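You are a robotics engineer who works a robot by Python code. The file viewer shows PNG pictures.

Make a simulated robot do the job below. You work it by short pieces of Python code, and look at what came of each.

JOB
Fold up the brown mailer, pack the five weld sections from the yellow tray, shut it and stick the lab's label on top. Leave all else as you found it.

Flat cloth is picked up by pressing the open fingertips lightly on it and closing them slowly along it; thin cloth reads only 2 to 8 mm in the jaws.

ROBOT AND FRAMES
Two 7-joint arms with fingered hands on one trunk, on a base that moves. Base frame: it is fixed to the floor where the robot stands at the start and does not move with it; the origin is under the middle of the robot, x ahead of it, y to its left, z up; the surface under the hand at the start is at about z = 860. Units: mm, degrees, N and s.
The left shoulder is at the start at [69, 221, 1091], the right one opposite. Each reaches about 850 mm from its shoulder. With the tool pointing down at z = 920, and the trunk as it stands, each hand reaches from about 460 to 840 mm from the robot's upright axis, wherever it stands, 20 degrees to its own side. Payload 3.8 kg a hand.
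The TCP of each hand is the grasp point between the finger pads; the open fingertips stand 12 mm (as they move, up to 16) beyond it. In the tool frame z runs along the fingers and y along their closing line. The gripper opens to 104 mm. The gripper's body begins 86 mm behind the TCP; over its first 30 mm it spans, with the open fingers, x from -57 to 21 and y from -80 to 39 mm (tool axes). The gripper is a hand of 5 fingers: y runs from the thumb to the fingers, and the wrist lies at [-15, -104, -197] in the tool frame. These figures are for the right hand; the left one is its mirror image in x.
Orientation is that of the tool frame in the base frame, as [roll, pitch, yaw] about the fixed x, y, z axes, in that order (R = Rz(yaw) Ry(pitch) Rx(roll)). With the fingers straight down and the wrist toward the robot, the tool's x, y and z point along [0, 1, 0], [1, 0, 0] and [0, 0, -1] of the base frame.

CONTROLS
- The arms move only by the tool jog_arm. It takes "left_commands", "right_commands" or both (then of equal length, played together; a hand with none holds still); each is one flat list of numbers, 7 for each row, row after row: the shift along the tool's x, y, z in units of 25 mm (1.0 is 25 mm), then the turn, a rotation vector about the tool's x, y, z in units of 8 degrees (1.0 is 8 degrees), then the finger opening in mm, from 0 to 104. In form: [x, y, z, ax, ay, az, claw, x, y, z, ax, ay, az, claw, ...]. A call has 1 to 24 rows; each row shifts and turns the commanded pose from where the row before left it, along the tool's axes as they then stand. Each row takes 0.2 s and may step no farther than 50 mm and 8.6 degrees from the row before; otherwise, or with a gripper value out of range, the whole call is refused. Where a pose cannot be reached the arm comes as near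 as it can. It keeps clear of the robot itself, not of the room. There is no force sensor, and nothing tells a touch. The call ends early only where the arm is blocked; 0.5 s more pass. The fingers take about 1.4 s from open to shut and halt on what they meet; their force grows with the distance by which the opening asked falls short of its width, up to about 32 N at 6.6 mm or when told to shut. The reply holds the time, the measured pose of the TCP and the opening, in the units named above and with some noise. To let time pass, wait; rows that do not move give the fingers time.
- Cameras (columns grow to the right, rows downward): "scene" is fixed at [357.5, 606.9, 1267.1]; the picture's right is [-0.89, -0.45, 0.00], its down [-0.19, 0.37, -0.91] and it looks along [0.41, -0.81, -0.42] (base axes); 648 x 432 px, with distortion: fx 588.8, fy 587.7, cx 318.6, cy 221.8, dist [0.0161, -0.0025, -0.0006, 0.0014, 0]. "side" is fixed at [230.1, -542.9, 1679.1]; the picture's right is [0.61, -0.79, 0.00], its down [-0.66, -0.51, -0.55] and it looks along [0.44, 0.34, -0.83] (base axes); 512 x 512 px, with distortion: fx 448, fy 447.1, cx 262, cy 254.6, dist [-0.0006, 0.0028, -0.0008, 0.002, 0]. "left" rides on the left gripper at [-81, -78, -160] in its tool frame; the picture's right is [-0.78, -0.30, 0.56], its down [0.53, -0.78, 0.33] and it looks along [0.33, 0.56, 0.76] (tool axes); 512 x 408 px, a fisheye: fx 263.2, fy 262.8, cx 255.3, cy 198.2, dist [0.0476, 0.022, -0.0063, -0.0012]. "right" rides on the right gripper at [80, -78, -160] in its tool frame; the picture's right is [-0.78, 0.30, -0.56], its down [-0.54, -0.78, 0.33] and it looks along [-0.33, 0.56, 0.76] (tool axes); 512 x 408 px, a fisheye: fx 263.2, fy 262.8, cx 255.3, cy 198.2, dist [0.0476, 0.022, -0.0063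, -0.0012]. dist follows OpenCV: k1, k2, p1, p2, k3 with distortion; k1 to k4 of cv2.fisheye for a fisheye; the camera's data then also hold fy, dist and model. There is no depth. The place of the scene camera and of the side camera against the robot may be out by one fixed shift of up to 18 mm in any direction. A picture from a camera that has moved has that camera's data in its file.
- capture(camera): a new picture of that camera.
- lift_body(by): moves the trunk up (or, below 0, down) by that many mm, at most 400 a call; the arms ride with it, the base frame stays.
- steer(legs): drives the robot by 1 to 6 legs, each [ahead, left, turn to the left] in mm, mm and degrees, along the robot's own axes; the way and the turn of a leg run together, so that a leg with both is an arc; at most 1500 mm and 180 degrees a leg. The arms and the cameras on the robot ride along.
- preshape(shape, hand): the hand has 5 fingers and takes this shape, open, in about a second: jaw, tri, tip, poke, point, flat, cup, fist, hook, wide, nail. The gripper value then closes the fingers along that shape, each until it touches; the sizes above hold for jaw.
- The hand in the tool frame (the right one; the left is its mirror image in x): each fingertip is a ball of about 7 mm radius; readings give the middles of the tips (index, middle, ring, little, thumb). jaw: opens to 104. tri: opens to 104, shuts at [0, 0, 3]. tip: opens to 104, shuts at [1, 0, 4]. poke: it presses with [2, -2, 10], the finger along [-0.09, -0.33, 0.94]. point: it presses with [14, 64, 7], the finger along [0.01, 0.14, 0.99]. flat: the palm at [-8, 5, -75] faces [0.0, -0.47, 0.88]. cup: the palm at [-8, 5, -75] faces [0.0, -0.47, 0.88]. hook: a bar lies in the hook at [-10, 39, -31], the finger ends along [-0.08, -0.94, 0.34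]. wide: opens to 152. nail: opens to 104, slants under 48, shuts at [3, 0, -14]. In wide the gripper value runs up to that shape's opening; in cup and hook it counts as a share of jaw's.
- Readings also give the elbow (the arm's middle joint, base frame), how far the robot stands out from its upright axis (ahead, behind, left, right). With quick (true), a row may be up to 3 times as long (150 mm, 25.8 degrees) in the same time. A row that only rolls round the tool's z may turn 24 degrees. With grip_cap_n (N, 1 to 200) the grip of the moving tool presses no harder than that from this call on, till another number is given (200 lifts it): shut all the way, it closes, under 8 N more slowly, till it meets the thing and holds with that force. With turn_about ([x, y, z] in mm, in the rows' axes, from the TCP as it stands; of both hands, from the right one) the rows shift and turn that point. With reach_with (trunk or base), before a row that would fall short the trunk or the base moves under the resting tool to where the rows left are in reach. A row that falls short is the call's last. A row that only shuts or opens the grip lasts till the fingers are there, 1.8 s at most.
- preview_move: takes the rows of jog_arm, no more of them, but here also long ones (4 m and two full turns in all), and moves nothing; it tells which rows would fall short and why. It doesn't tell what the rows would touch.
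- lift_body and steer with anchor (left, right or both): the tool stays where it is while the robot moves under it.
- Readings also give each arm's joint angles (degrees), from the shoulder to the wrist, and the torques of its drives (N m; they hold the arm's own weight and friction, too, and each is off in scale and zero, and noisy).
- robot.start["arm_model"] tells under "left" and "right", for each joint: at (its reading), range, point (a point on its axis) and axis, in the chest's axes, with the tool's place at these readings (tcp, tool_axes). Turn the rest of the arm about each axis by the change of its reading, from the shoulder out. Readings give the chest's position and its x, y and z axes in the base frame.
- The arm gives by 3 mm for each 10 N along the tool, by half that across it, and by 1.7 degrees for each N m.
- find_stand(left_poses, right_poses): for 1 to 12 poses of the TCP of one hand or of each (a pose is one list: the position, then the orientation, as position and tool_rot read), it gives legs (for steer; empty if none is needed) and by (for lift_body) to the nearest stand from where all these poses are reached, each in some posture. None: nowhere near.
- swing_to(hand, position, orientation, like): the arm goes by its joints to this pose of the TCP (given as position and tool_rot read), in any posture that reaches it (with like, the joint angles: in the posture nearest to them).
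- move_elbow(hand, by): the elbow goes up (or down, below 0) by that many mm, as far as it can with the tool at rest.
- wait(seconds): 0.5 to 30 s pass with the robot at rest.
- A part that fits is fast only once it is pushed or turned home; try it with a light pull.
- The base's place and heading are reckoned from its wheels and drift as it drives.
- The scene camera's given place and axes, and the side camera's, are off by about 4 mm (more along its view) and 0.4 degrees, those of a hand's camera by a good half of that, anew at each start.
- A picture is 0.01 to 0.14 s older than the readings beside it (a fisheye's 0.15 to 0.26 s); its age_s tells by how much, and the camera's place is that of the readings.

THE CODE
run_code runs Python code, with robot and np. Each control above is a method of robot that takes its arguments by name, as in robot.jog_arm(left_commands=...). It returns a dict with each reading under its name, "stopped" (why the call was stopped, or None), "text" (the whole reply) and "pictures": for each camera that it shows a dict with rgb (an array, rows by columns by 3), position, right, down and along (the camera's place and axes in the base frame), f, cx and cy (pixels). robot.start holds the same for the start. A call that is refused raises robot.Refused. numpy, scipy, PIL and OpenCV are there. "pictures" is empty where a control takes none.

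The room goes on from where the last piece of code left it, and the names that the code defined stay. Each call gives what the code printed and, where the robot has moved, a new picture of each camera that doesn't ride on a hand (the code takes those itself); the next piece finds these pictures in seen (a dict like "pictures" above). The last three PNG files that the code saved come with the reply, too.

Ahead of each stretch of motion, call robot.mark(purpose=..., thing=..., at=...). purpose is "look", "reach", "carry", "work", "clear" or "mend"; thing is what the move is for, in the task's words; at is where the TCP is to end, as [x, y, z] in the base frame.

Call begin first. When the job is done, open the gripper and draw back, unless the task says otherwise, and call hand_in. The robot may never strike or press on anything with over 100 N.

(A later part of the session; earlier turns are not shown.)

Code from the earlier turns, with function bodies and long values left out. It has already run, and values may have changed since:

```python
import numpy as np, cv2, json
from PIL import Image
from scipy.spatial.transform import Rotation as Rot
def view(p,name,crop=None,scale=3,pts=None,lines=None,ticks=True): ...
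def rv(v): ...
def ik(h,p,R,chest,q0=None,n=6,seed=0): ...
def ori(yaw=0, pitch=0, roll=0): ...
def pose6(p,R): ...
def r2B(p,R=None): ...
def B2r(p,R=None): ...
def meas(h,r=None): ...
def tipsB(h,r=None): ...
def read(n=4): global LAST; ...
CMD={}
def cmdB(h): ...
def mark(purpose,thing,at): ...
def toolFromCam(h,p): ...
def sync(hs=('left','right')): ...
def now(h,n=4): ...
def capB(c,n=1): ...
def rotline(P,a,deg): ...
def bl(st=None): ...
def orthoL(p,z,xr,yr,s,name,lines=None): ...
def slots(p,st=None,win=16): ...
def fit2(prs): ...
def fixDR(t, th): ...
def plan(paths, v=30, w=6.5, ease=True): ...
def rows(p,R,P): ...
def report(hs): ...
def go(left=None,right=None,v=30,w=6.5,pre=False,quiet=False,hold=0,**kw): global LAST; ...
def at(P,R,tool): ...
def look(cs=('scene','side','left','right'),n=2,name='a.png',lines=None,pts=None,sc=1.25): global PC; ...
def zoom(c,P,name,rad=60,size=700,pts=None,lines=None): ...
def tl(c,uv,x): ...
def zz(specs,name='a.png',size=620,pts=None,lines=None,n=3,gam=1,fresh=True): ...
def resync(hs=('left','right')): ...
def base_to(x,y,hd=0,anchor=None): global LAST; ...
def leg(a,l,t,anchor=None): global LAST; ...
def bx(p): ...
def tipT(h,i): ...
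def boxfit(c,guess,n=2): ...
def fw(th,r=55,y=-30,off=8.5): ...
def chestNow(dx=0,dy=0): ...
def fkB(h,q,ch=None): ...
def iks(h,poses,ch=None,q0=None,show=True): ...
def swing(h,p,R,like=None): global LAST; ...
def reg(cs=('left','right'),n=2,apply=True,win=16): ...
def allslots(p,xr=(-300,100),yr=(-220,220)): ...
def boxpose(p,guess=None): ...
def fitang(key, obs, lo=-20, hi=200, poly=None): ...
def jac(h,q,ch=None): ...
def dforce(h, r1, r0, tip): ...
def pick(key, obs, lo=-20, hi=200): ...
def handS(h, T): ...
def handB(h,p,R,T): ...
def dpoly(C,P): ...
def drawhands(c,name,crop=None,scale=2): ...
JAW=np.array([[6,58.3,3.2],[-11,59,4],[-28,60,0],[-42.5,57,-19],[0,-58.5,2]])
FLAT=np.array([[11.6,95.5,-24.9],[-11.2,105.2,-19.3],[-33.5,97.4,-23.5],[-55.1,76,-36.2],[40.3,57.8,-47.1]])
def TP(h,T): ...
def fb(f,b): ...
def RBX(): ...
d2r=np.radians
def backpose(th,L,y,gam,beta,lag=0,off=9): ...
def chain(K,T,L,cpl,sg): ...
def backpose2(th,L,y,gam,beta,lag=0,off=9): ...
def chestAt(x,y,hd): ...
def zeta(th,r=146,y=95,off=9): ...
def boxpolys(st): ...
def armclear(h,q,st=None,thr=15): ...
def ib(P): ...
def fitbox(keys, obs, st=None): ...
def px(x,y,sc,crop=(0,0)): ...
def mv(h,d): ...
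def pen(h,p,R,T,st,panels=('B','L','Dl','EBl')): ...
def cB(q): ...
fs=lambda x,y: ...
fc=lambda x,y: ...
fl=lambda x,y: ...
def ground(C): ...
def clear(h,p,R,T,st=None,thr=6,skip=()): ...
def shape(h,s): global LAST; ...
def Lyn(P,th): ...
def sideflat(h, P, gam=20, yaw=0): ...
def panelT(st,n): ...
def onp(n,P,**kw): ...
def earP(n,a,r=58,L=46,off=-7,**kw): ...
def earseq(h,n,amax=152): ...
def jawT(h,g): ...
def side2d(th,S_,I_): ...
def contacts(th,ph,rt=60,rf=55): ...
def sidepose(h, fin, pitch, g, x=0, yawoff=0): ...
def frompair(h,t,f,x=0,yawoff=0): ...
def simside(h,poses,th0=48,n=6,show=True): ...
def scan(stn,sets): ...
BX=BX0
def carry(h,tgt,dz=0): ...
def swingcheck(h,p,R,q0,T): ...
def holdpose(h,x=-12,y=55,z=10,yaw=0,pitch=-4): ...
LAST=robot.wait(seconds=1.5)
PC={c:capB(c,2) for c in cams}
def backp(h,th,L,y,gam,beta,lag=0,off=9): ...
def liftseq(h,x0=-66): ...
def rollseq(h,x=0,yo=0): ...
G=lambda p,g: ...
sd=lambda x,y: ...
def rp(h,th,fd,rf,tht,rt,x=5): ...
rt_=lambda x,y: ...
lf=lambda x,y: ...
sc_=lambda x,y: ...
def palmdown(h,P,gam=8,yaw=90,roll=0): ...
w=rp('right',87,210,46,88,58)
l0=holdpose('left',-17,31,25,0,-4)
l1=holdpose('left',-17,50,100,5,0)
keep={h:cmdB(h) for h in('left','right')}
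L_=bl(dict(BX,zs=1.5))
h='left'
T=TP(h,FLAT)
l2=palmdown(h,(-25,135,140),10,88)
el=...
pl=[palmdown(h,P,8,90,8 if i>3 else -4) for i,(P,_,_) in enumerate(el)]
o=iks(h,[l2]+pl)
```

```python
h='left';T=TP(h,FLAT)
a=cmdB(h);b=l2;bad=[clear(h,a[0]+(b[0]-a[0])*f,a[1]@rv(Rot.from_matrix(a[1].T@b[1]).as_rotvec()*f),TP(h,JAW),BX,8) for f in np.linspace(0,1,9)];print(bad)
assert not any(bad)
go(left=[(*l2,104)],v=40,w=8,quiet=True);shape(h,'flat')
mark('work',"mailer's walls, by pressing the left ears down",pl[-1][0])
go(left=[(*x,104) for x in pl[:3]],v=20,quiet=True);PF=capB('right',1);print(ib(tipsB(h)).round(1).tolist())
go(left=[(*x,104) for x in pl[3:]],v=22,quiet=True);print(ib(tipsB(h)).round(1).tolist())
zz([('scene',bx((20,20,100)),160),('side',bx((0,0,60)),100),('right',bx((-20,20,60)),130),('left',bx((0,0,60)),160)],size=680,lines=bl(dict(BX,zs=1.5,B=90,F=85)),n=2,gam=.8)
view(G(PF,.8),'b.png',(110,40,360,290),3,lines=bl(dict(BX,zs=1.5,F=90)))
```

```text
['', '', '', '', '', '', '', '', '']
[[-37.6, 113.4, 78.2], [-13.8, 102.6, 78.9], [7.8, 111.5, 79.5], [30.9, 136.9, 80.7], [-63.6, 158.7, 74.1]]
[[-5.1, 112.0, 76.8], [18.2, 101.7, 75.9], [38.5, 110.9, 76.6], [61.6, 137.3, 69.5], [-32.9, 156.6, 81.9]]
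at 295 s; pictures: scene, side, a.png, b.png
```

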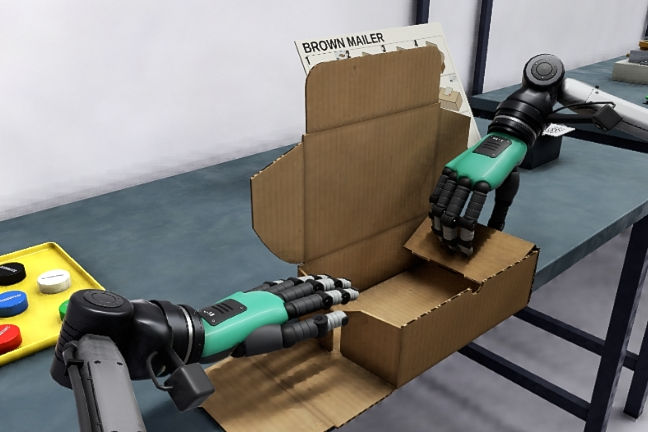

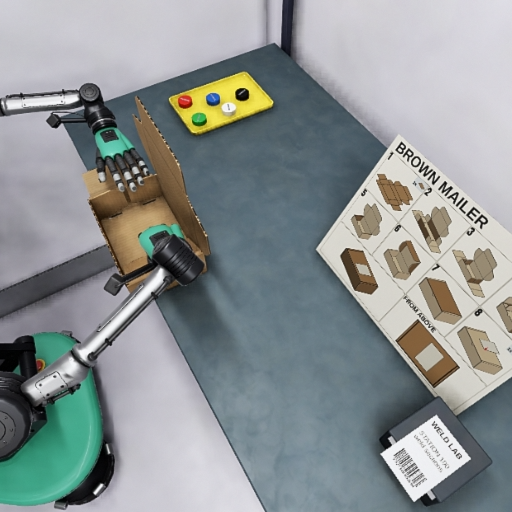

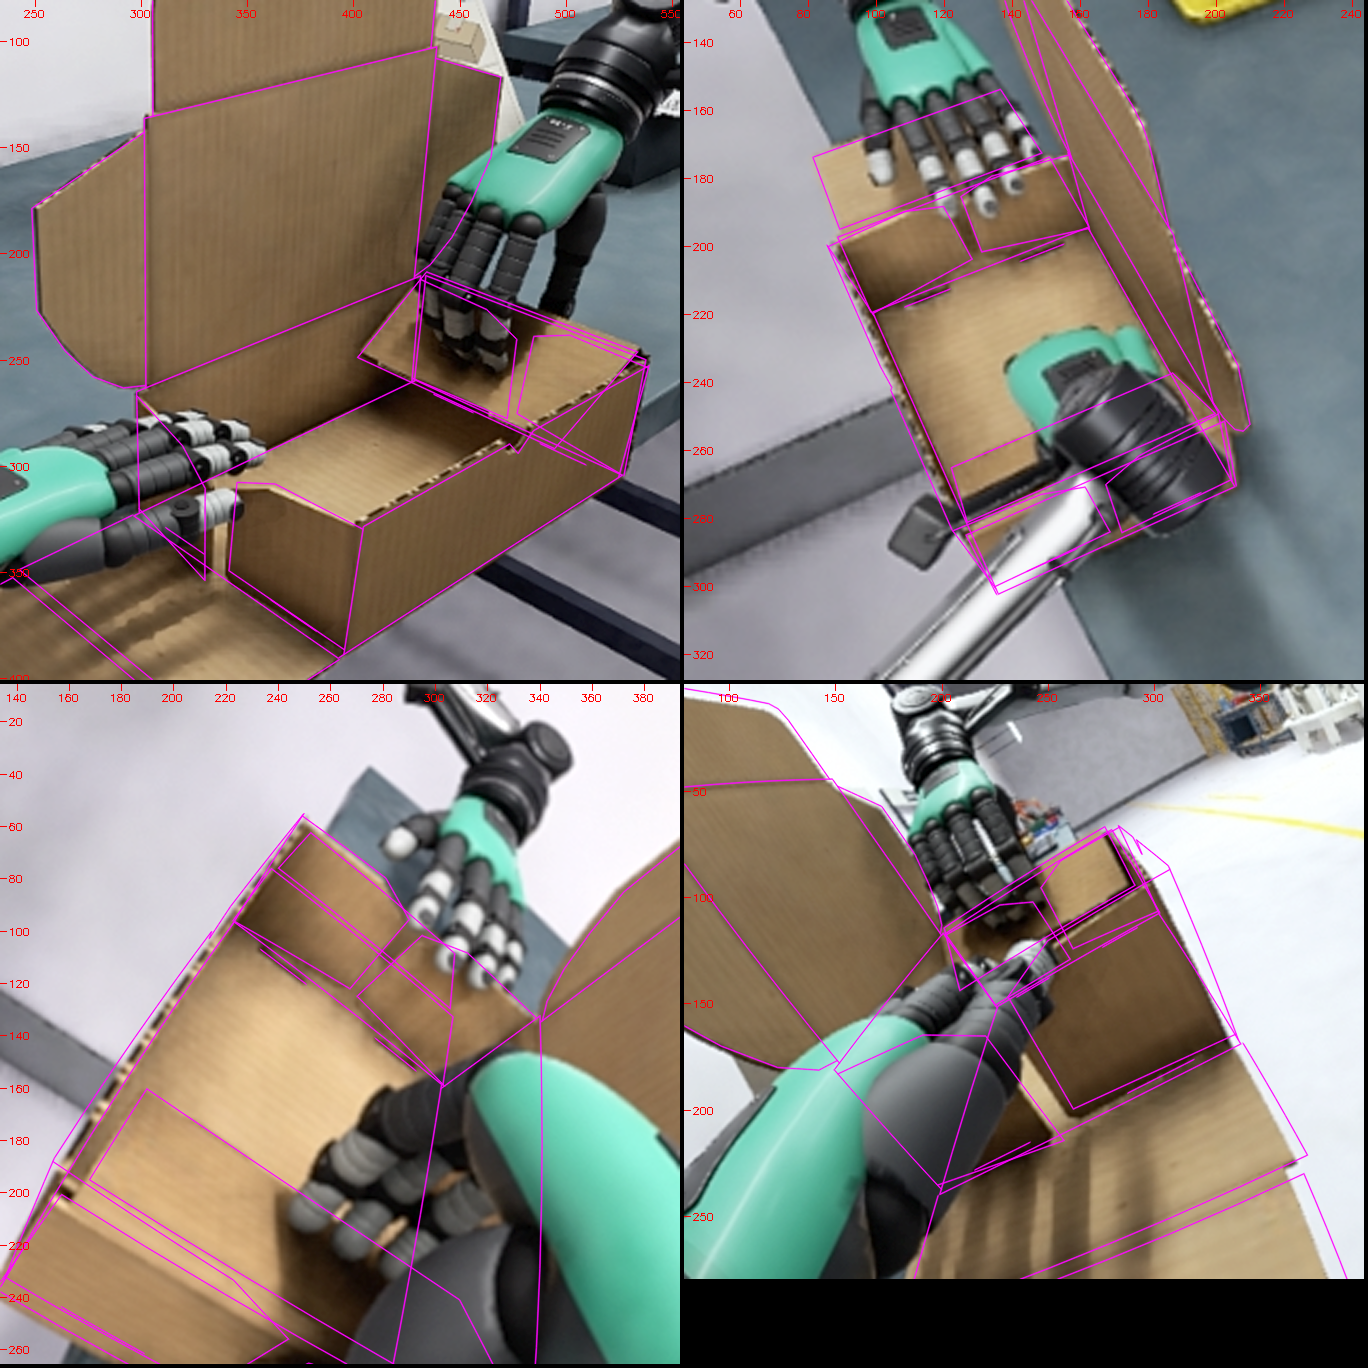

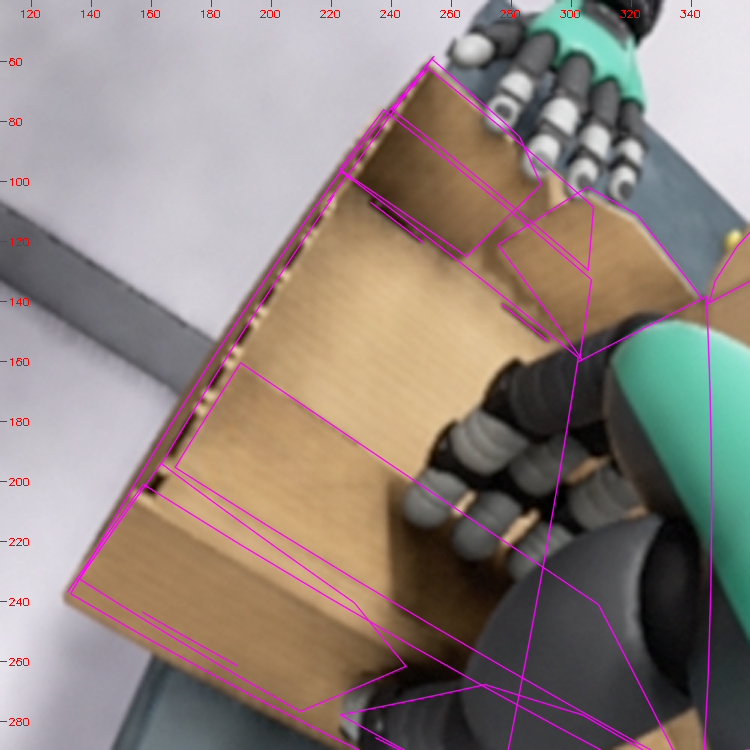

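```python
h='right';BX.update(B=90,F=87)
W=[rp(h,89,232,46,90,52),rp(h,90,252,46,91,44),rp(h,90,268,46,91,38)]
W=[(p,R,max(0,g-3)) for p,R,g in W]
for w in W: print(ib(w[0]+jawT(h,w[2])@w[1].T).round(1)[[1,4]].tolist(),round(w[2]))
mark('work',"mailer's right inner flap",W[-1][0])
go(right=W[:2],v=7,hold=2,quiet=True);report([h]);print(ib(tipsB(h)).round(1).tolist(),LAST['right_grip_width'])
BX.update(Or=90,Sr=80,Ir=80)
zz([('scene',bx((0,-100,50)),70),('side',bx((-10,-60,60)),90),('right',bx((-40,-110,70)),100),('left',bx((0,-100,50)),70)],size=680,lines=bl(dict(BX,zs=1.5)),n=2,gam=.7)
```

```text
[[5.0, -84.7, 49.9], [-6.0, -130.7, 57.3]] 32
[[5.0, -95.7, 38.9], [-6.0, -129.7, 48.5]] 20
[[5.0, -107.8, 33.6], [-6.0, -129.9, 41.3]] 8
right pos [-136.  -124.2   48.4] err [ 0.2 -1.7  0.6] [ 0.6  0.  -0.2] grip 21.0 q [ 65  22 -46  69  75 -92 -61] elb [-418. -307.  194.]
   tips [[-141.6, -112.2, 43.2], [-125.1, -109.6, 44.2], [-109.1, -110.4, 46.0], [-93.4, -106.2, 57.0], [-136.7, -134.4, 49.7]]
[[-11.3, -101.1, 43.2], [5.2, -98.7, 44.2], [21.2, -99.6, 46.0], [37.0, -95.6, 57.0], [-6.6, -123.3, 49.7]] 21.0
at 297 s; pictures: scene, side, a.png
```

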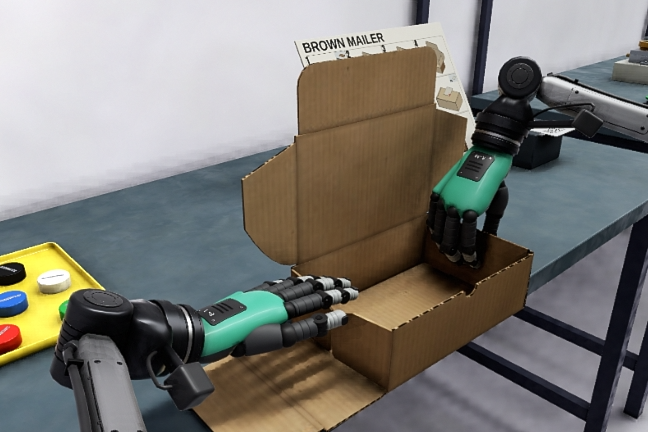

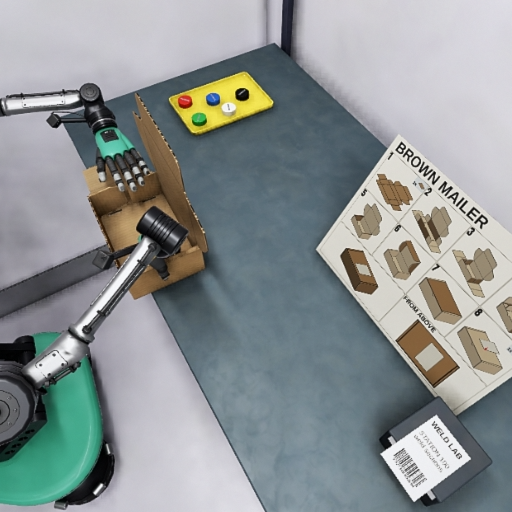

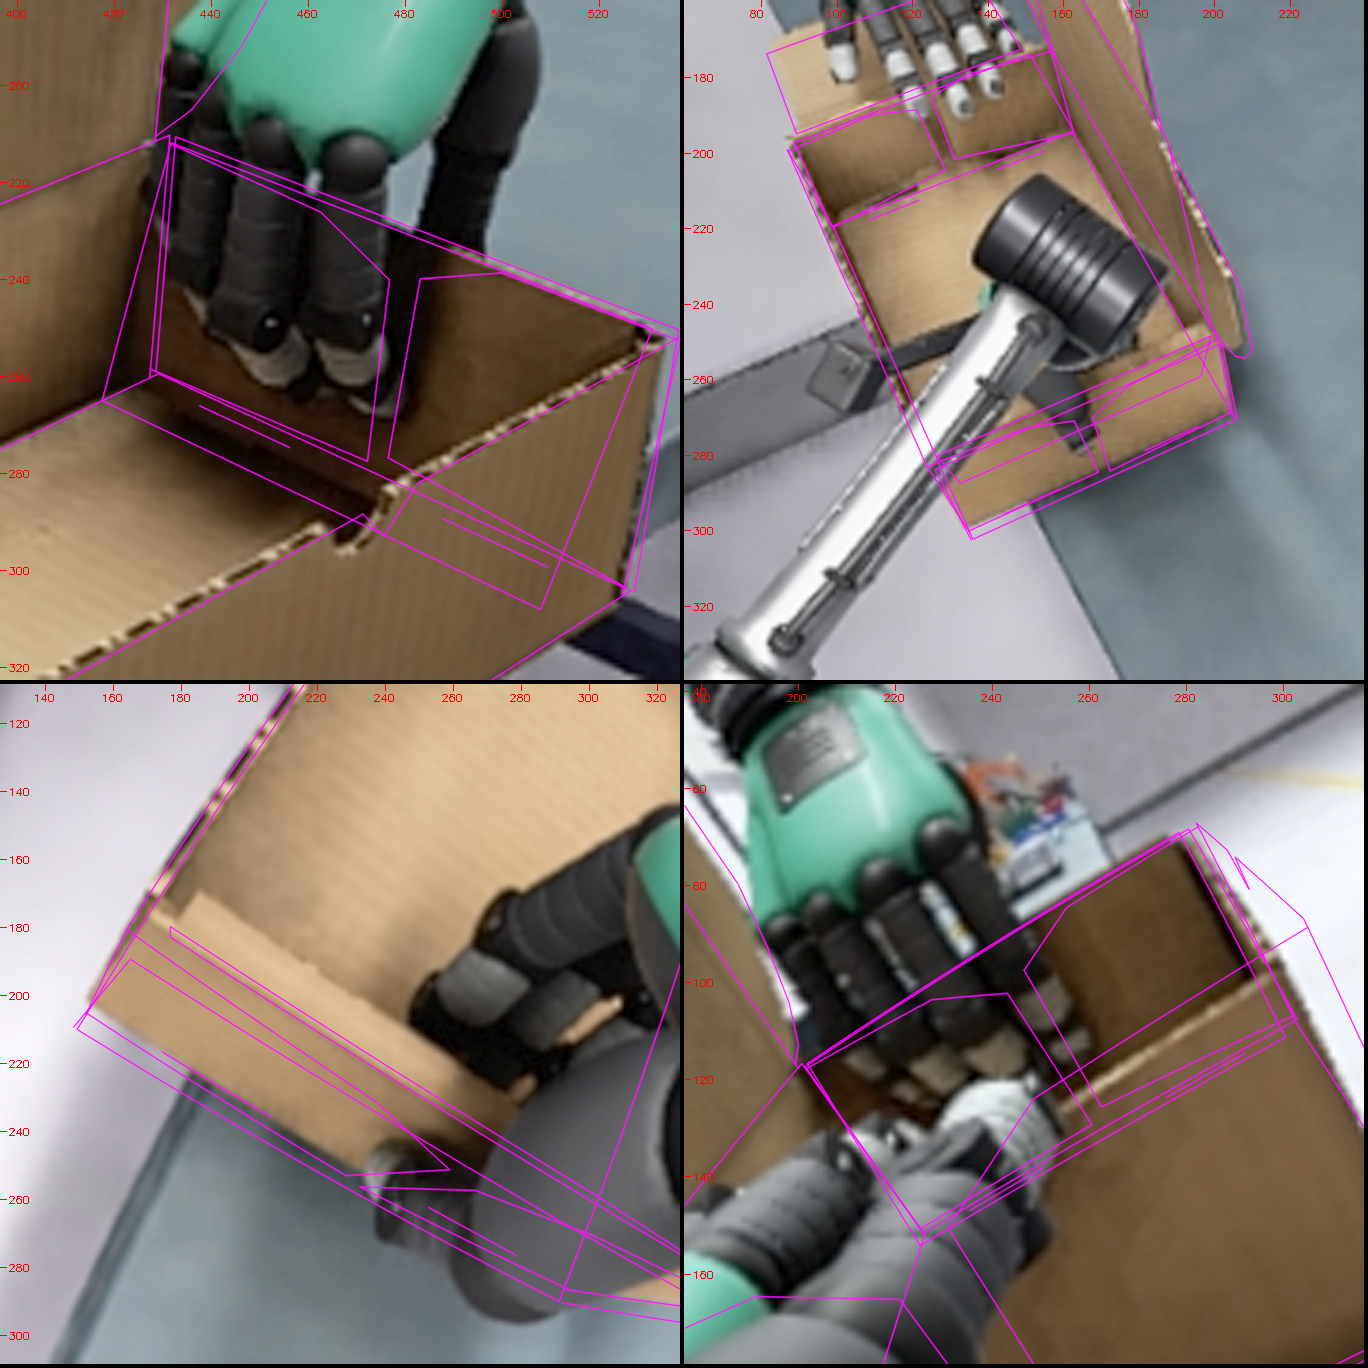

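```python
print(LAST['right_fingertips'],LAST['right_grip_width'])
for c in('scene','side','left','right'): PC[c]=capB(c,4)
view(G(PC['scene'],.5),'a.png',(400,190,550,320),7.5)
view(G(PC['right'],.9),'b.png',(130,130,310,280),6)
view(G(PC['side'],.8),'c.png',(70,160,230,310),6.5)
```

```text
[[5.5, 12.8, 2.9], [-11.0, 15.1, 1.5], [-27.0, 13.9, -0.1], [-42.7, 15.9, -11.7], [0.8, -10.2, 0.6]] 21.0
at 297 s; pictures: a.png, b.png, c.png
```

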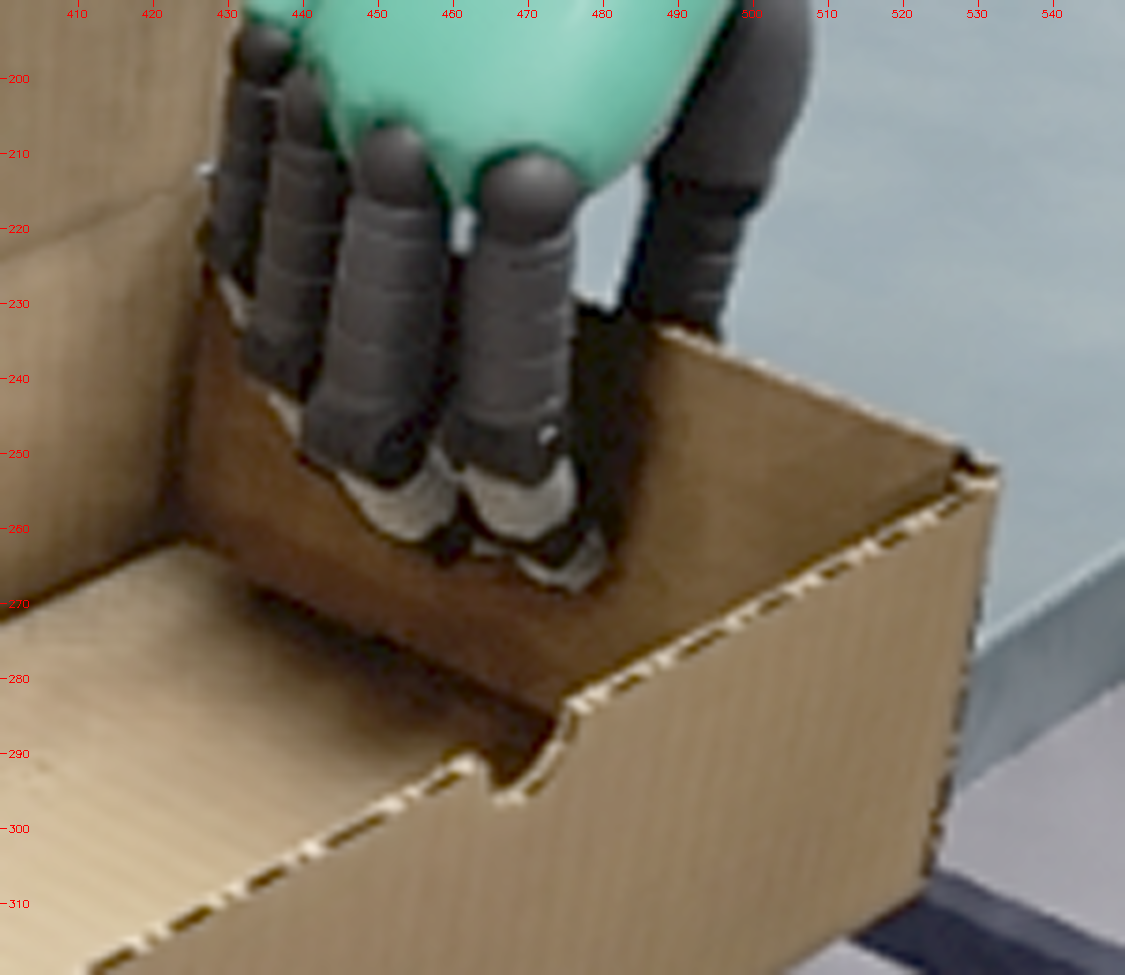

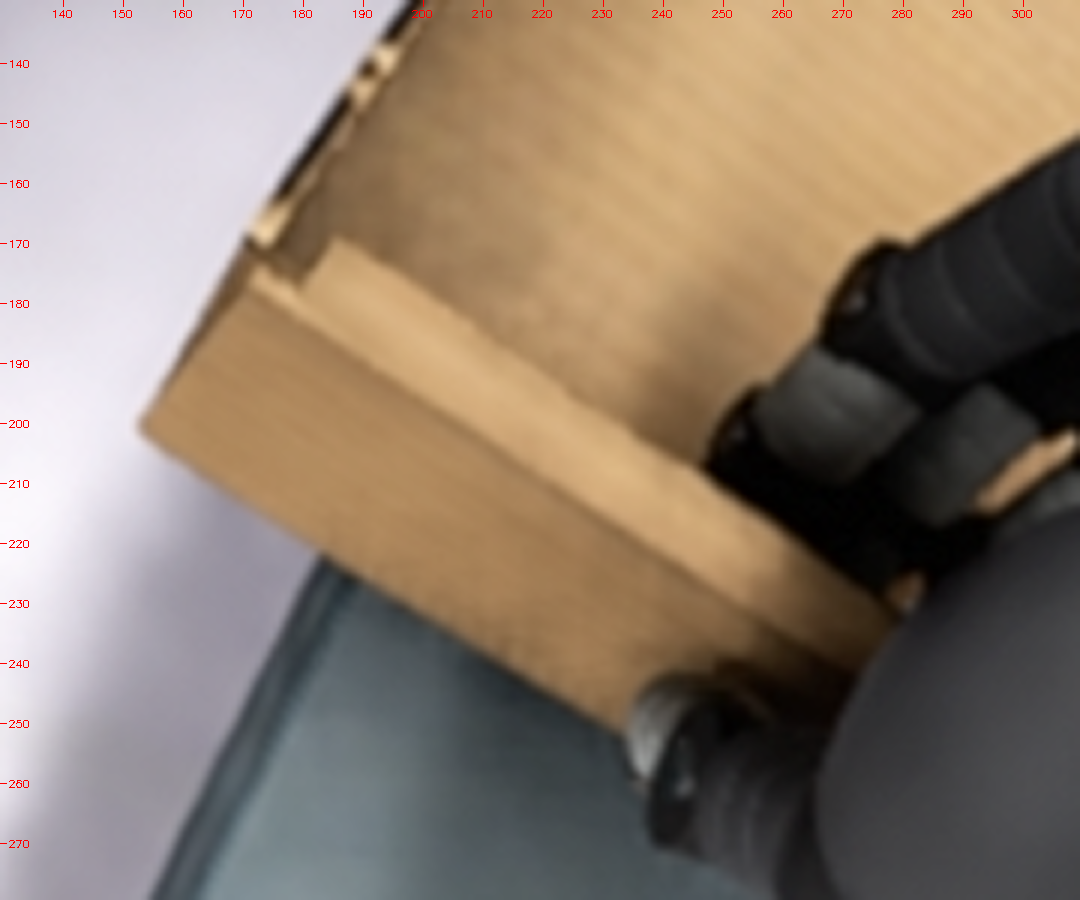

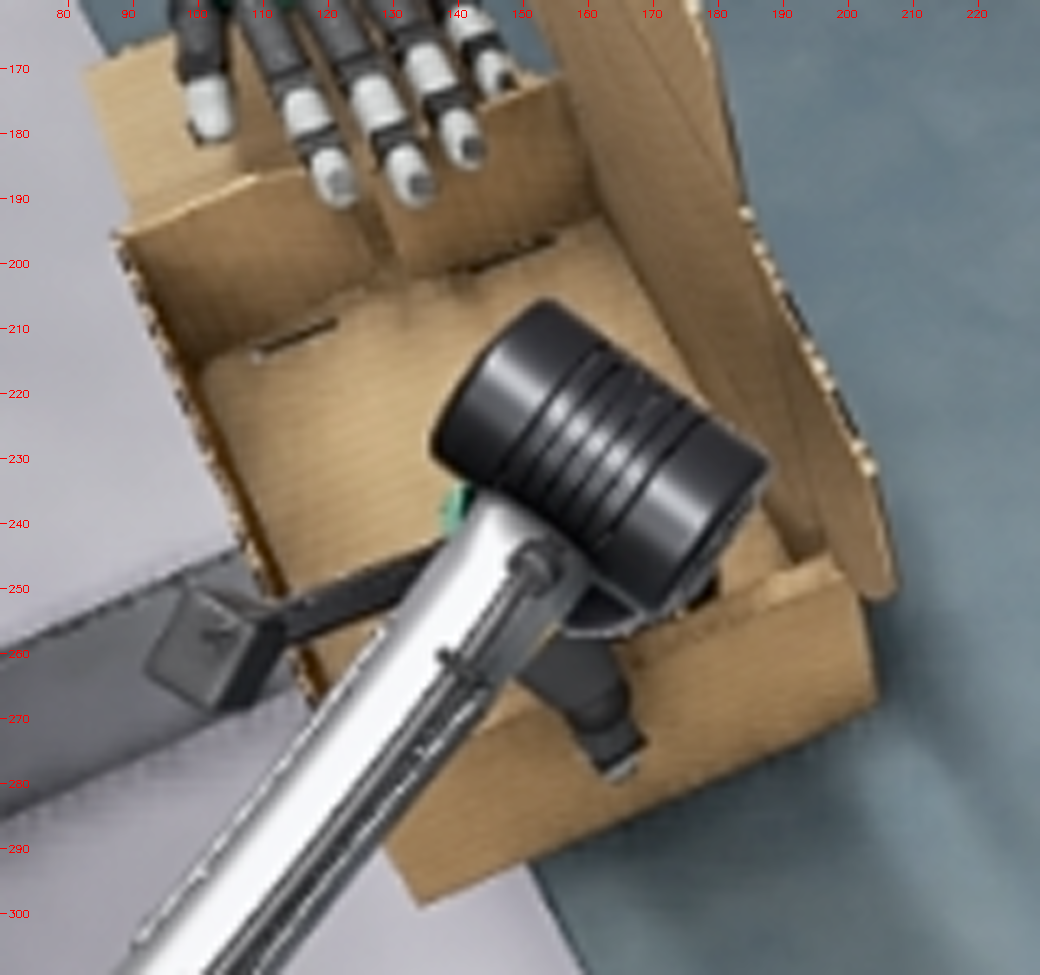

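```python
h='right';p,R=cmdB(h);R2=RBX()@ori(90,-4)
pm=meas(h)[0];c=ib(pm);print(c)
q1=bx((c[0],c[1],c[2]-2));q2=bx((c[0],c[1],c[2]-12))
go(right=[(q1,R2,0),(q2,R2,0)],v=5,hold=3,quiet=True);report([h]);print(LAST['right_fingertips'])
go(right=[(bx((c[0],c[1],c[2]-3)),R2,0),(bx((c[0],c[1],c[2])),R2,45)],v=8,hold=2,quiet=True);print(ib(tipsB(h)).round(1).tolist(),LAST['right_grip_width'])
for c_ in('scene','side','left','right'): PC[c_]=capB(c_,3)
view(G(PC['scene'],.5),'a.png',(400,190,550,320),7)
view(G(PC['right'],.8),'b.png',(110,100,330,290),4.5)
```

```text
[  -5.794522   -113.20305056   48.4       ]
right pos [-133.6 -124.9   45.1] err [ 2.4 -0.6  8.7] [ 0.6 -0.3  0.1] grip 10.5 q [ 63  23 -43  67  80 -91 -66] elb [-430. -311.  186.]
   tips [[-142.0, -115.5, 41.0], [-121.7, -115.4, 42.2], [-106.7, -115.2, 45.4], [-92.3, -113.5, 56.2], [-134.0, -132.9, 44.2]]
[[8.3, 9.7, 3.5], [-12.0, 9.5, 2.4], [-27.0, 9.3, -0.7], [-41.5, 10.2, -11.5], [0.5, -8.0, 1.4]]
[[-10.5, -83.8, 41.1], [6.6, -84.3, 40.8], [22.4, -83.6, 44.7], [38.0, -81.3, 55.9], [-4.7, -145.3, 45.4]] 44.9
at 302 s; pictures: scene, side, a.png, b.png
```

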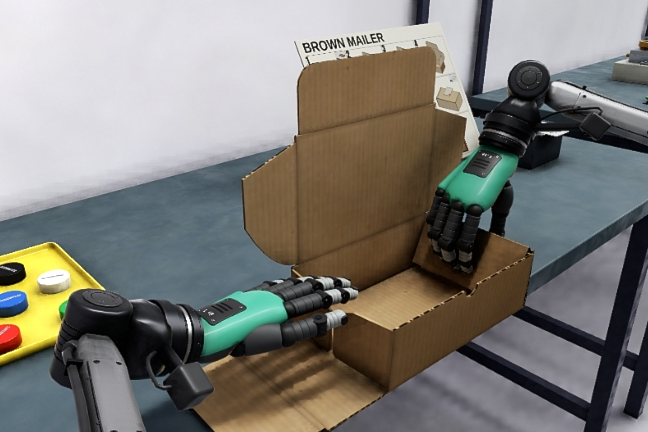

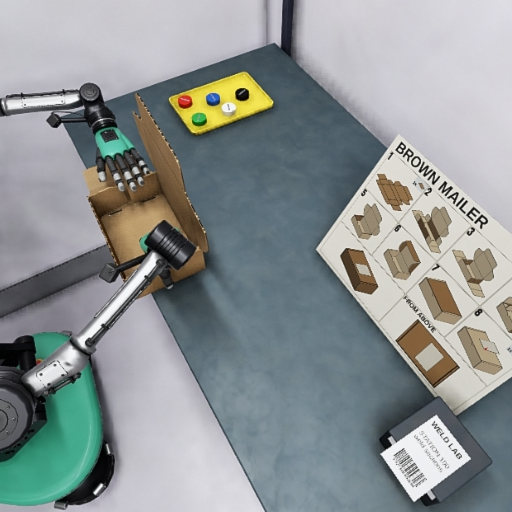

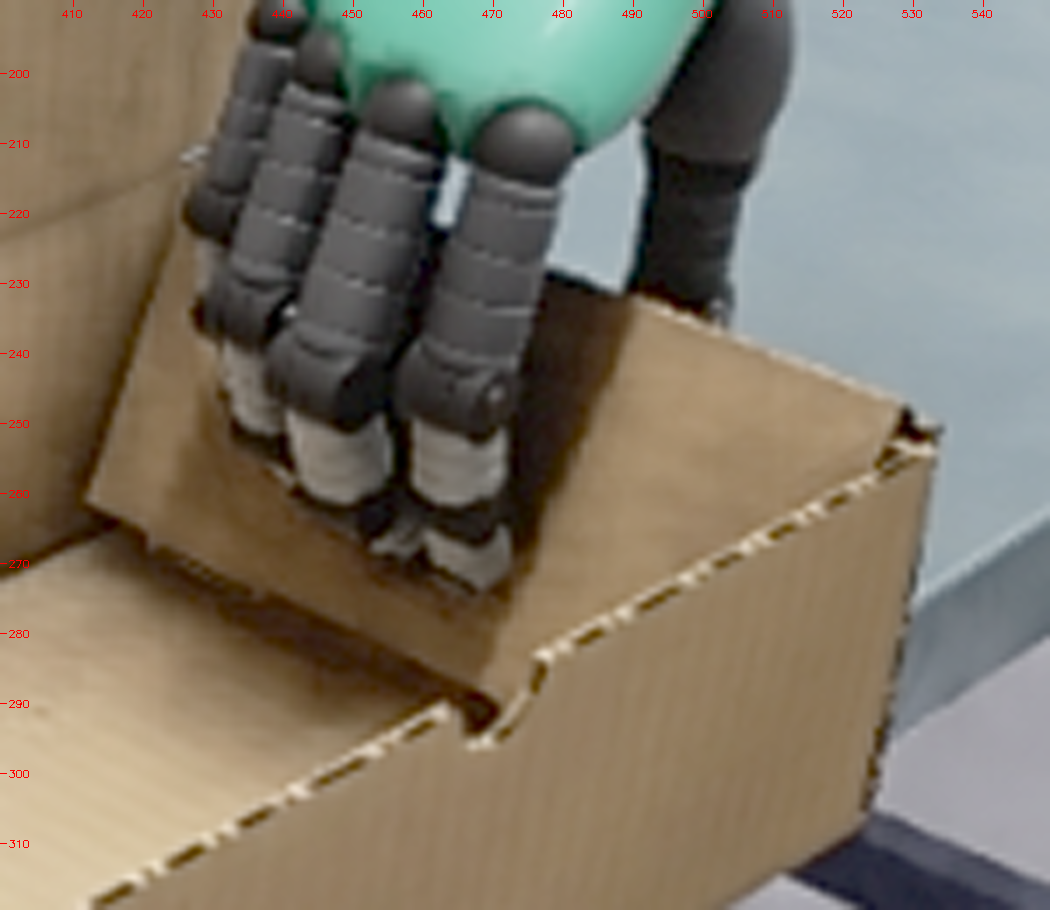

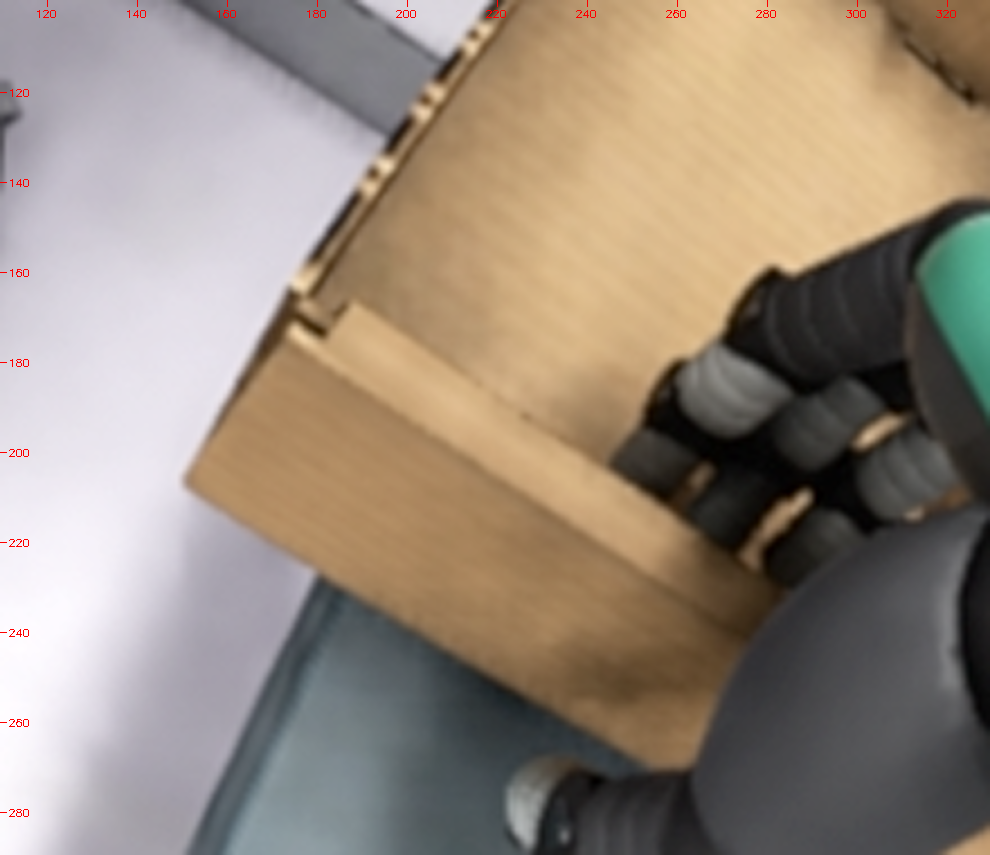

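```python
h='right';o=handS(h,jawT(h,10))
for n,c,r in o:
    if n[:4] in('palm','midd','thum','body'): print(n,np.round(c),round(r,1))
Image.new('RGB',(4,4)).save('a.png')
```

```text
palm [  9.  16. -81.] 14.0
palm [  8.   7. -86.] 14.6
palm [  7.  -1. -92.] 15.1
palm [  6. -10. -97.] 15.7
palm [   5.  -19. -102.] 16.3
palm [   3.  -28. -107.] 16.9
palm [   2.  -36. -113.] 17.4
palm [   1.  -45. -118.] 18.0
middle1 [-11.  22. -81.] 9.5
middle1 [-11.  24. -75.] 9.5
middle1 [-11.  27. -69.] 9.5
middle1 [-11.  29. -64.] 9.5
middle1 [-11.  31. -58.] 9.5
middle1 [-11.  33. -52.] 9.5
middle1 [-11.  36. -46.] 9.5
middle1 [-11.  38. -40.] 9.5
middle1 [-11.  40. -35.] 9.5
middle2 [-11.  40. -35.] 8.5
middle2 [-11.  38. -28.] 8.4
middle2 [-11.  36. -22.] 8.3
middle2 [-11.  34. -16.] 8.2
middle2 [-11.  32. -10.] 8.1
middle2 [-11.  30.  -4.] 8.0
middle3 [-11.  30.  -4.] 7.5
middle3 [-11.  24.  -1.] 7.3
middle3 [-11.  18.   2.] 7.2
middle3 [-11.  12.   5.] 7.0
palm [-14.  16. -84.] 14.0
palm [-14.   6. -90.] 14.7
palm [-14.  -4. -95.] 15.3
palm [ -13.  -14. -101.] 16.0
palm [ -13.  -25. -107.] 16.7
palm [ -13.  -35. -112.] 17.3
palm [ -13.  -45. -118.] 18.0
palm [-30.  14. -85.] 14.0
palm [-29.   4. -90.] 14.7
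palm [-29.  -6. -96.] 15.3
palm [ -28.  -16. -102.] 16.0
palm [ -27.  -25. -107.] 16.7
palm [ -26.  -35. -112.] 17.3
palm [ -26.  -45. -118.] 18.0
palm [-49.   5. -89.] 14.0
palm [-47.  -5. -95.] 14.8
palm [ -44.  -15. -101.] 15.6
palm [ -42.  -25. -106.] 16.4
palm [ -40.  -35. -112.] 17.2
palm [ -37.  -45. -118.] 18.0
thumb1 [  0. -24. -88.] 17.0
thumb1 [  0. -25. -82.] 16.3
thumb1 [  0. -26. -76.] 15.6
thumb1 [  0. -28. -70.] 14.9
thumb1 [  0. -29. -64.] 14.1
thumb1 [  0. -30. -59.] 13.4
thumb1 [  0. -31. -53.] 12.7
thumb1 [  0. -32. -47.] 12.0
thumb2 [  0. -32. -47.] 10.0
thumb2 [  0. -31. -41.] 10.0
thumb2 [  0. -30. -35.] 10.0
thumb2 [  0. -30. -29.] 10.0
thumb2 [  0. -29. -23.] 10.0
thumb2 [  0. -28. -17.] 10.0
thumb3 [  0. -28. -17.] 9.0
thumb3 [  0. -24. -12.] 8.8
thumb3 [  0. -20.  -7.] 8.5
thumb3 [  0. -17.  -2.] 8.2
thumb3 [  0. -13.   3.] 8.0
at 302 s; pictures: none, as the robot has not moved
```

```python
sd=lambda x,y:px(x,y,6.5,(70,160))
obs=[('side',sd(420,905),'Or',0),('side',sd(876,698),'Or',3),('side',sd(120,238),'F',5),('side',sd(82,75),'Il',1),('side',sd(255,353),'s2l',1),('side',sd(337,322),'s2l',0),('side',sd(555,240),'s1l',1)]
st=fitbox(['x','y','yaw','F'],obs,dict(BX,zs=1.5));BX.update({k:st[k] for k in('x','y','yaw','F')});BX.update(Or=90,Sr=55,Ir=125,B=89)
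def seat(h,z,x=25,p=7,ro=22,u=119.7):
    s=1 if h=='left' else -1;R=RBX()@rv([0,-d2r(ro),0])@ori(-s*90,p);return bx((x,s*u,z)),R
h='right';print(ib(meas(h)[0]))
for z in(45,30,25,20):
    p,R=seat(h,z);e,q=ik(h,p,R,chestNow(),LAST['right_joint angles'],n=1);print(z,round(e),q.round(),ib(p+jawT(h,10)@R.T).round().tolist(),clear(h,p,R,jawT(h,12),BX,8),armclear(h,q))
Image.new('RGB',(4,4)).save('a.png')
```

```text
{'x': -129.3, 'y': -2.1, 'yaw': 0.0, 'F': 88.4} res [ 0.2 -0.2  0.4  0.4 -0.4 -0.9 -0.2 -0.4 -0.5  0.7  0.3  0.3  0.1 -0. ]
[  -5.21394663 -122.61027332   46.4       ]
45 0 [ 51.  29. -35.  80.  81. -73. -80.] [[21.0, -107.0, 40.0], [36.0, -107.0, 46.0], [50.0, -107.0, 56.0], [59.0, -107.0, 73.0], [27.0, -132.0, 41.0]] thumb3/Or:1 thumb3/EBr:3 index3/Ir:3 middle3/Ir:3 little3/Ir:3 ring3/Ir:4 little3/EBr:5 middle3/EBr:6 ring3/EBr:6 thumb3/Ir:6 index3/EBr:6 
30 0 [ 50.  28. -35.  79.  81. -72. -81.] [[21.0, -107.0, 25.0], [36.0, -107.0, 31.0], [50.0, -107.0, 41.0], [59.0, -107.0, 58.0], [27.0, -132.0, 26.0]] thumb3/Or:1 thumb3/EBr:3 index3/Ir:3 middle3/Ir:3 little3/Ir:3 ring3/Ir:4 little3/EBr:5 palm/Ir:6 index1/Ir:6 middle3/EBr:6 ring3/EBr:6 thumb3/Ir:6 index3/EBr:6 
25 0 [ 50.  28. -35.  78.  81. -72. -82.] [[21.0, -107.0, 20.0], [36.0, -107.0, 26.0], [50.0, -107.0, 36.0], [59.0, -107.0, 53.0], [27.0, -132.0, 21.0]] thumb3/Or:1 palm/Ir:1 thumb3/EBr:3 index3/Ir:3 middle3/Ir:3 little3/Ir:3 ring3/Ir:4 index1/Ir:4 little3/EBr:5 middle3/EBr:6 ring3/EBr:6 thumb3/Ir:6 palm/Or:6 index3/EBr:6 
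20 0 [ 49.  28. -35.  78.  81. -72. -82.] [[21.0, -107.0, 15.0], [36.0, -107.0, 21.0], [50.0, -107.0, 31.0], [59.0, -107.0, 48.0], [27.0, -132.0, 16.0]] palm/Ir:-4 thumb3/Or:1 palm/Or:2 index1/Ir:2 thumb3/EBr:3 index3/Ir:3 middle3/Ir:3 little3/Ir:3 ring3/Ir:4 index3/base:5 little3/EBr:5 middle3/EBr:6 ring3/EBr:6 thumb3/Ir:6 index3/EBr:6 middle1/Ir:7 index3/table:8 palm/EFr:8 thumb3/table:8 thumb3/base:8
at 302 s; pictures: none, as the robot has not moved
```

```python
h='right'
mark('work',"mailer's right side wall, top pressed down",seat(h,22,ro=26)[0])
go(right=[(*seat(h,44,x=18,ro=26),26),(*seat(h,30,x=25,ro=26),22)],v=12,w=5,hold=1,quiet=True);rA=LAST
def sh(h):
    p=ib(meas(h)[0]);c=ib(cmdB(h)[0]);print('tcp',p.round(1),'err',(p-c).round(1),'g',LAST[h+'_grip_width'],'tips',ib(tipsB(h)).round()[[0,1,2,4]].tolist())
sh(h)
go(right=[(*seat(h,23,x=25,ro=26),22)],v=6,hold=1,quiet=True);sh(h);print(dforce(h,LAST,rA,[0,0,-70]))
for c_ in('scene','side','left','right'): PC[c_]=capB(c_,3)
view(G(PC['scene'],.55),'a.png',(400,170,560,320),6.5)
view(G(PC['right'],.7),'b.png',(150,100,400,330),4)
```

```text
tcp [  26.8 -123.2   30.4] err [ 1.8 -3.5  0.4] g 20.6 tips [[21.0, -110.0, 27.0], [37.0, -108.0, 35.0], [51.0, -110.0, 44.0], [28.0, -135.0, 28.0]]
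tcp [  26.2 -119.6   21.9] err [ 1.2  0.1 -1.1] g 18.8 tips [[21.0, -104.0, 17.0], [37.0, -103.0, 25.0], [50.0, -105.0, 35.0], [29.0, -136.0, 17.0]]
[ 0.2 -5.6  0.8]
at 305 s; pictures: scene, side, a.png, b.png
```

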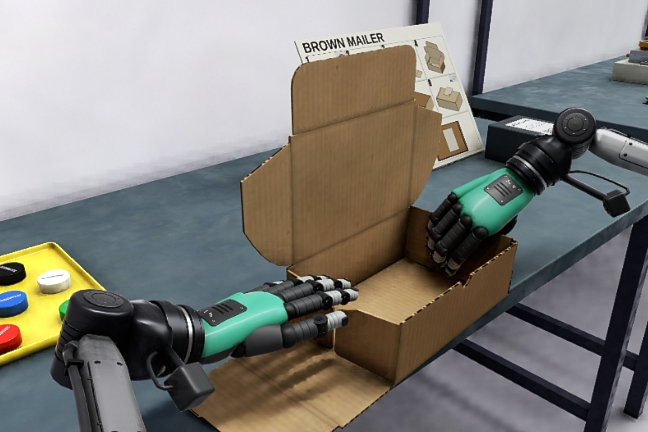

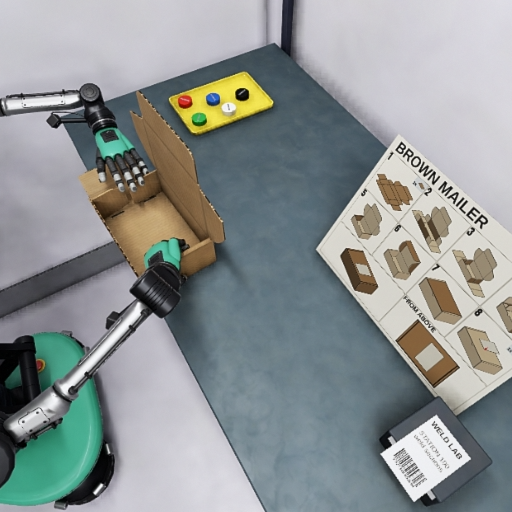

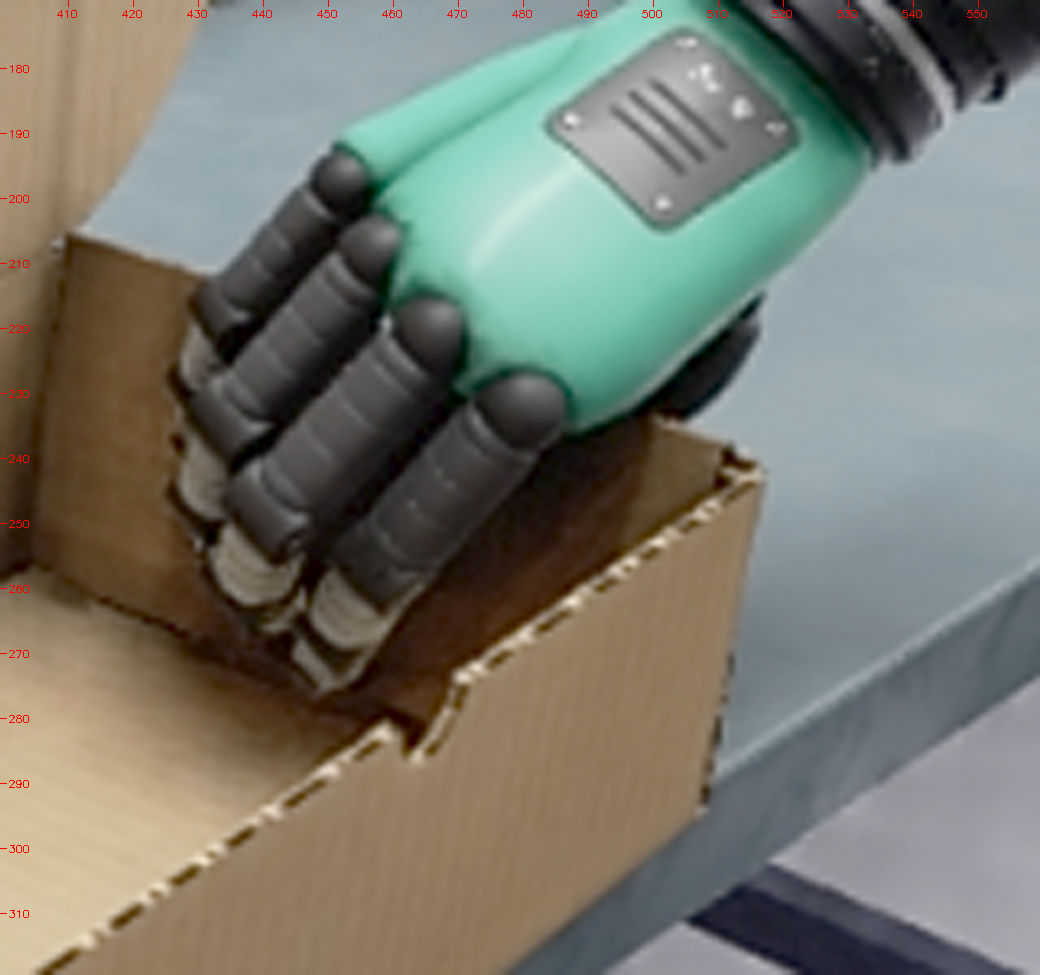

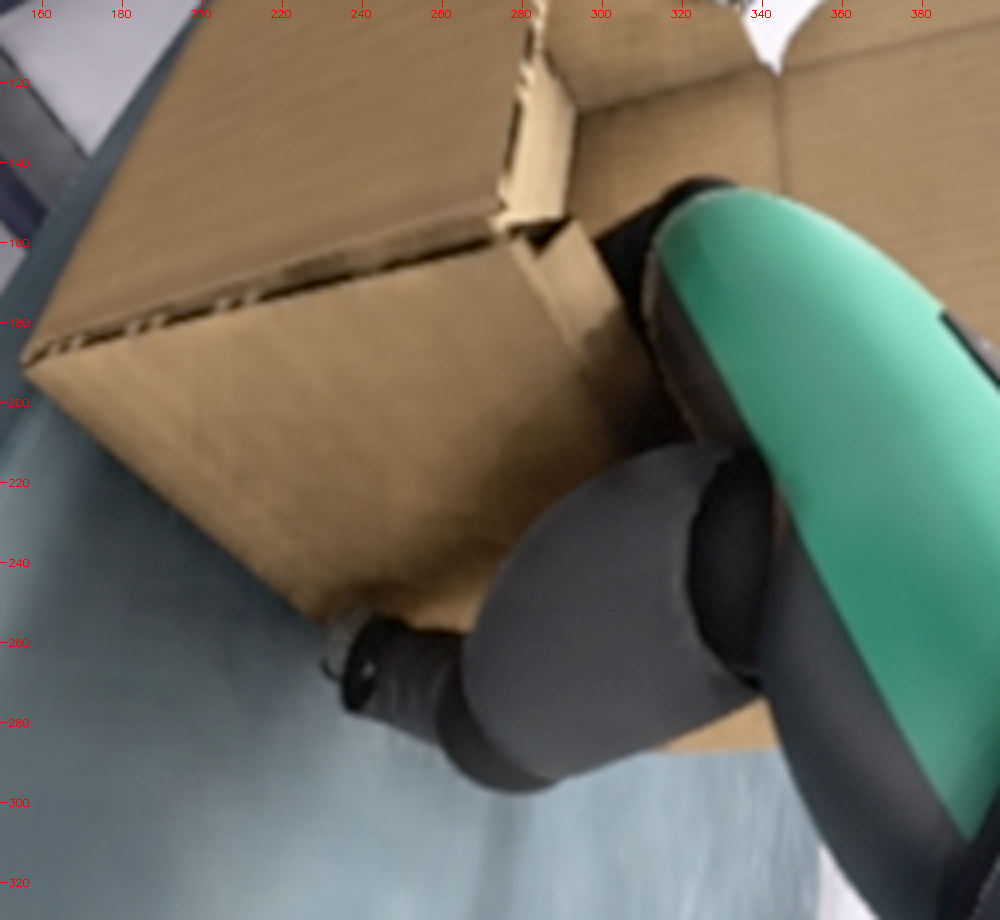

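```python
sc_=lambda x,y:px(x,y,6.5,(400,170));rt_=lambda x,y:px(x,y,4,(150,100))
obs=[('scene',sc_(760,478),'F',1),('scene',sc_(703,812),'F',0),('scene',sc_(68,236),'Ir',3),('scene',sc_(728,448),'Ir',0),('scene',sc_(35,568),'Ir',2),('right',rt_(25,362),'Or',0),('right',rt_(510,240),'Or',1),('right',rt_(503,212),'F',1),('right',rt_(575,228),'Ir',0),('right',rt_(300,600),'Or',(0,3)),('scene',(396,385),'F',6),('scene',(401,322),'F',5)]
st=fitbox(['x','y','yaw','F','Or','Sr','Ir'],obs,dict(BX,zs=1.5,yaw=6,x=-115))
BX.update({k:st[k] for k in('x','y','yaw','F','Or','Sr','Ir')});sh('right');print(ib(tipsB('left')).round())
zz([('scene',bx((0,0,50)),150),('side',bx((-10,0,60)),100),('right',bx((-40,-110,70)),130),('left',bx((0,0,50)),150)],size=680,lines=bl(dict(BX,zs=1.5)),fresh=False,gam=.7)
```

```text
{'x': -114.9, 'y': -6.7, 'yaw': 6.6, 'F': 87.6, 'Or': 91.1, 'Sr': 35.9, 'Ir': 135.0} res [-0.2 -1.  -1.9  0.4  0.6 -0.5  0.4 -0.5  0.   0.1 -1.3  1.   0.4 -0.
  2.8 -1.3 -0.5 -0.4 -0.9 -0.5 -0.6  1.1  0.6]
tcp [  -1.5 -115.6   21.9] err [ 1.2 -0.  -1.1] g 18.8 tips [[-4.0, -100.0, 17.0], [11.0, -100.0, 25.0], [24.0, -104.0, 35.0], [-0.0, -132.0, 17.0]]
[[ -8. 110.  77.]
 [ 14.  97.  76.]
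 [ 37. 105.  74.]
 [ 59. 127.  69.]
 [-31. 157.  82.]]
at 305 s; pictures: a.png
```

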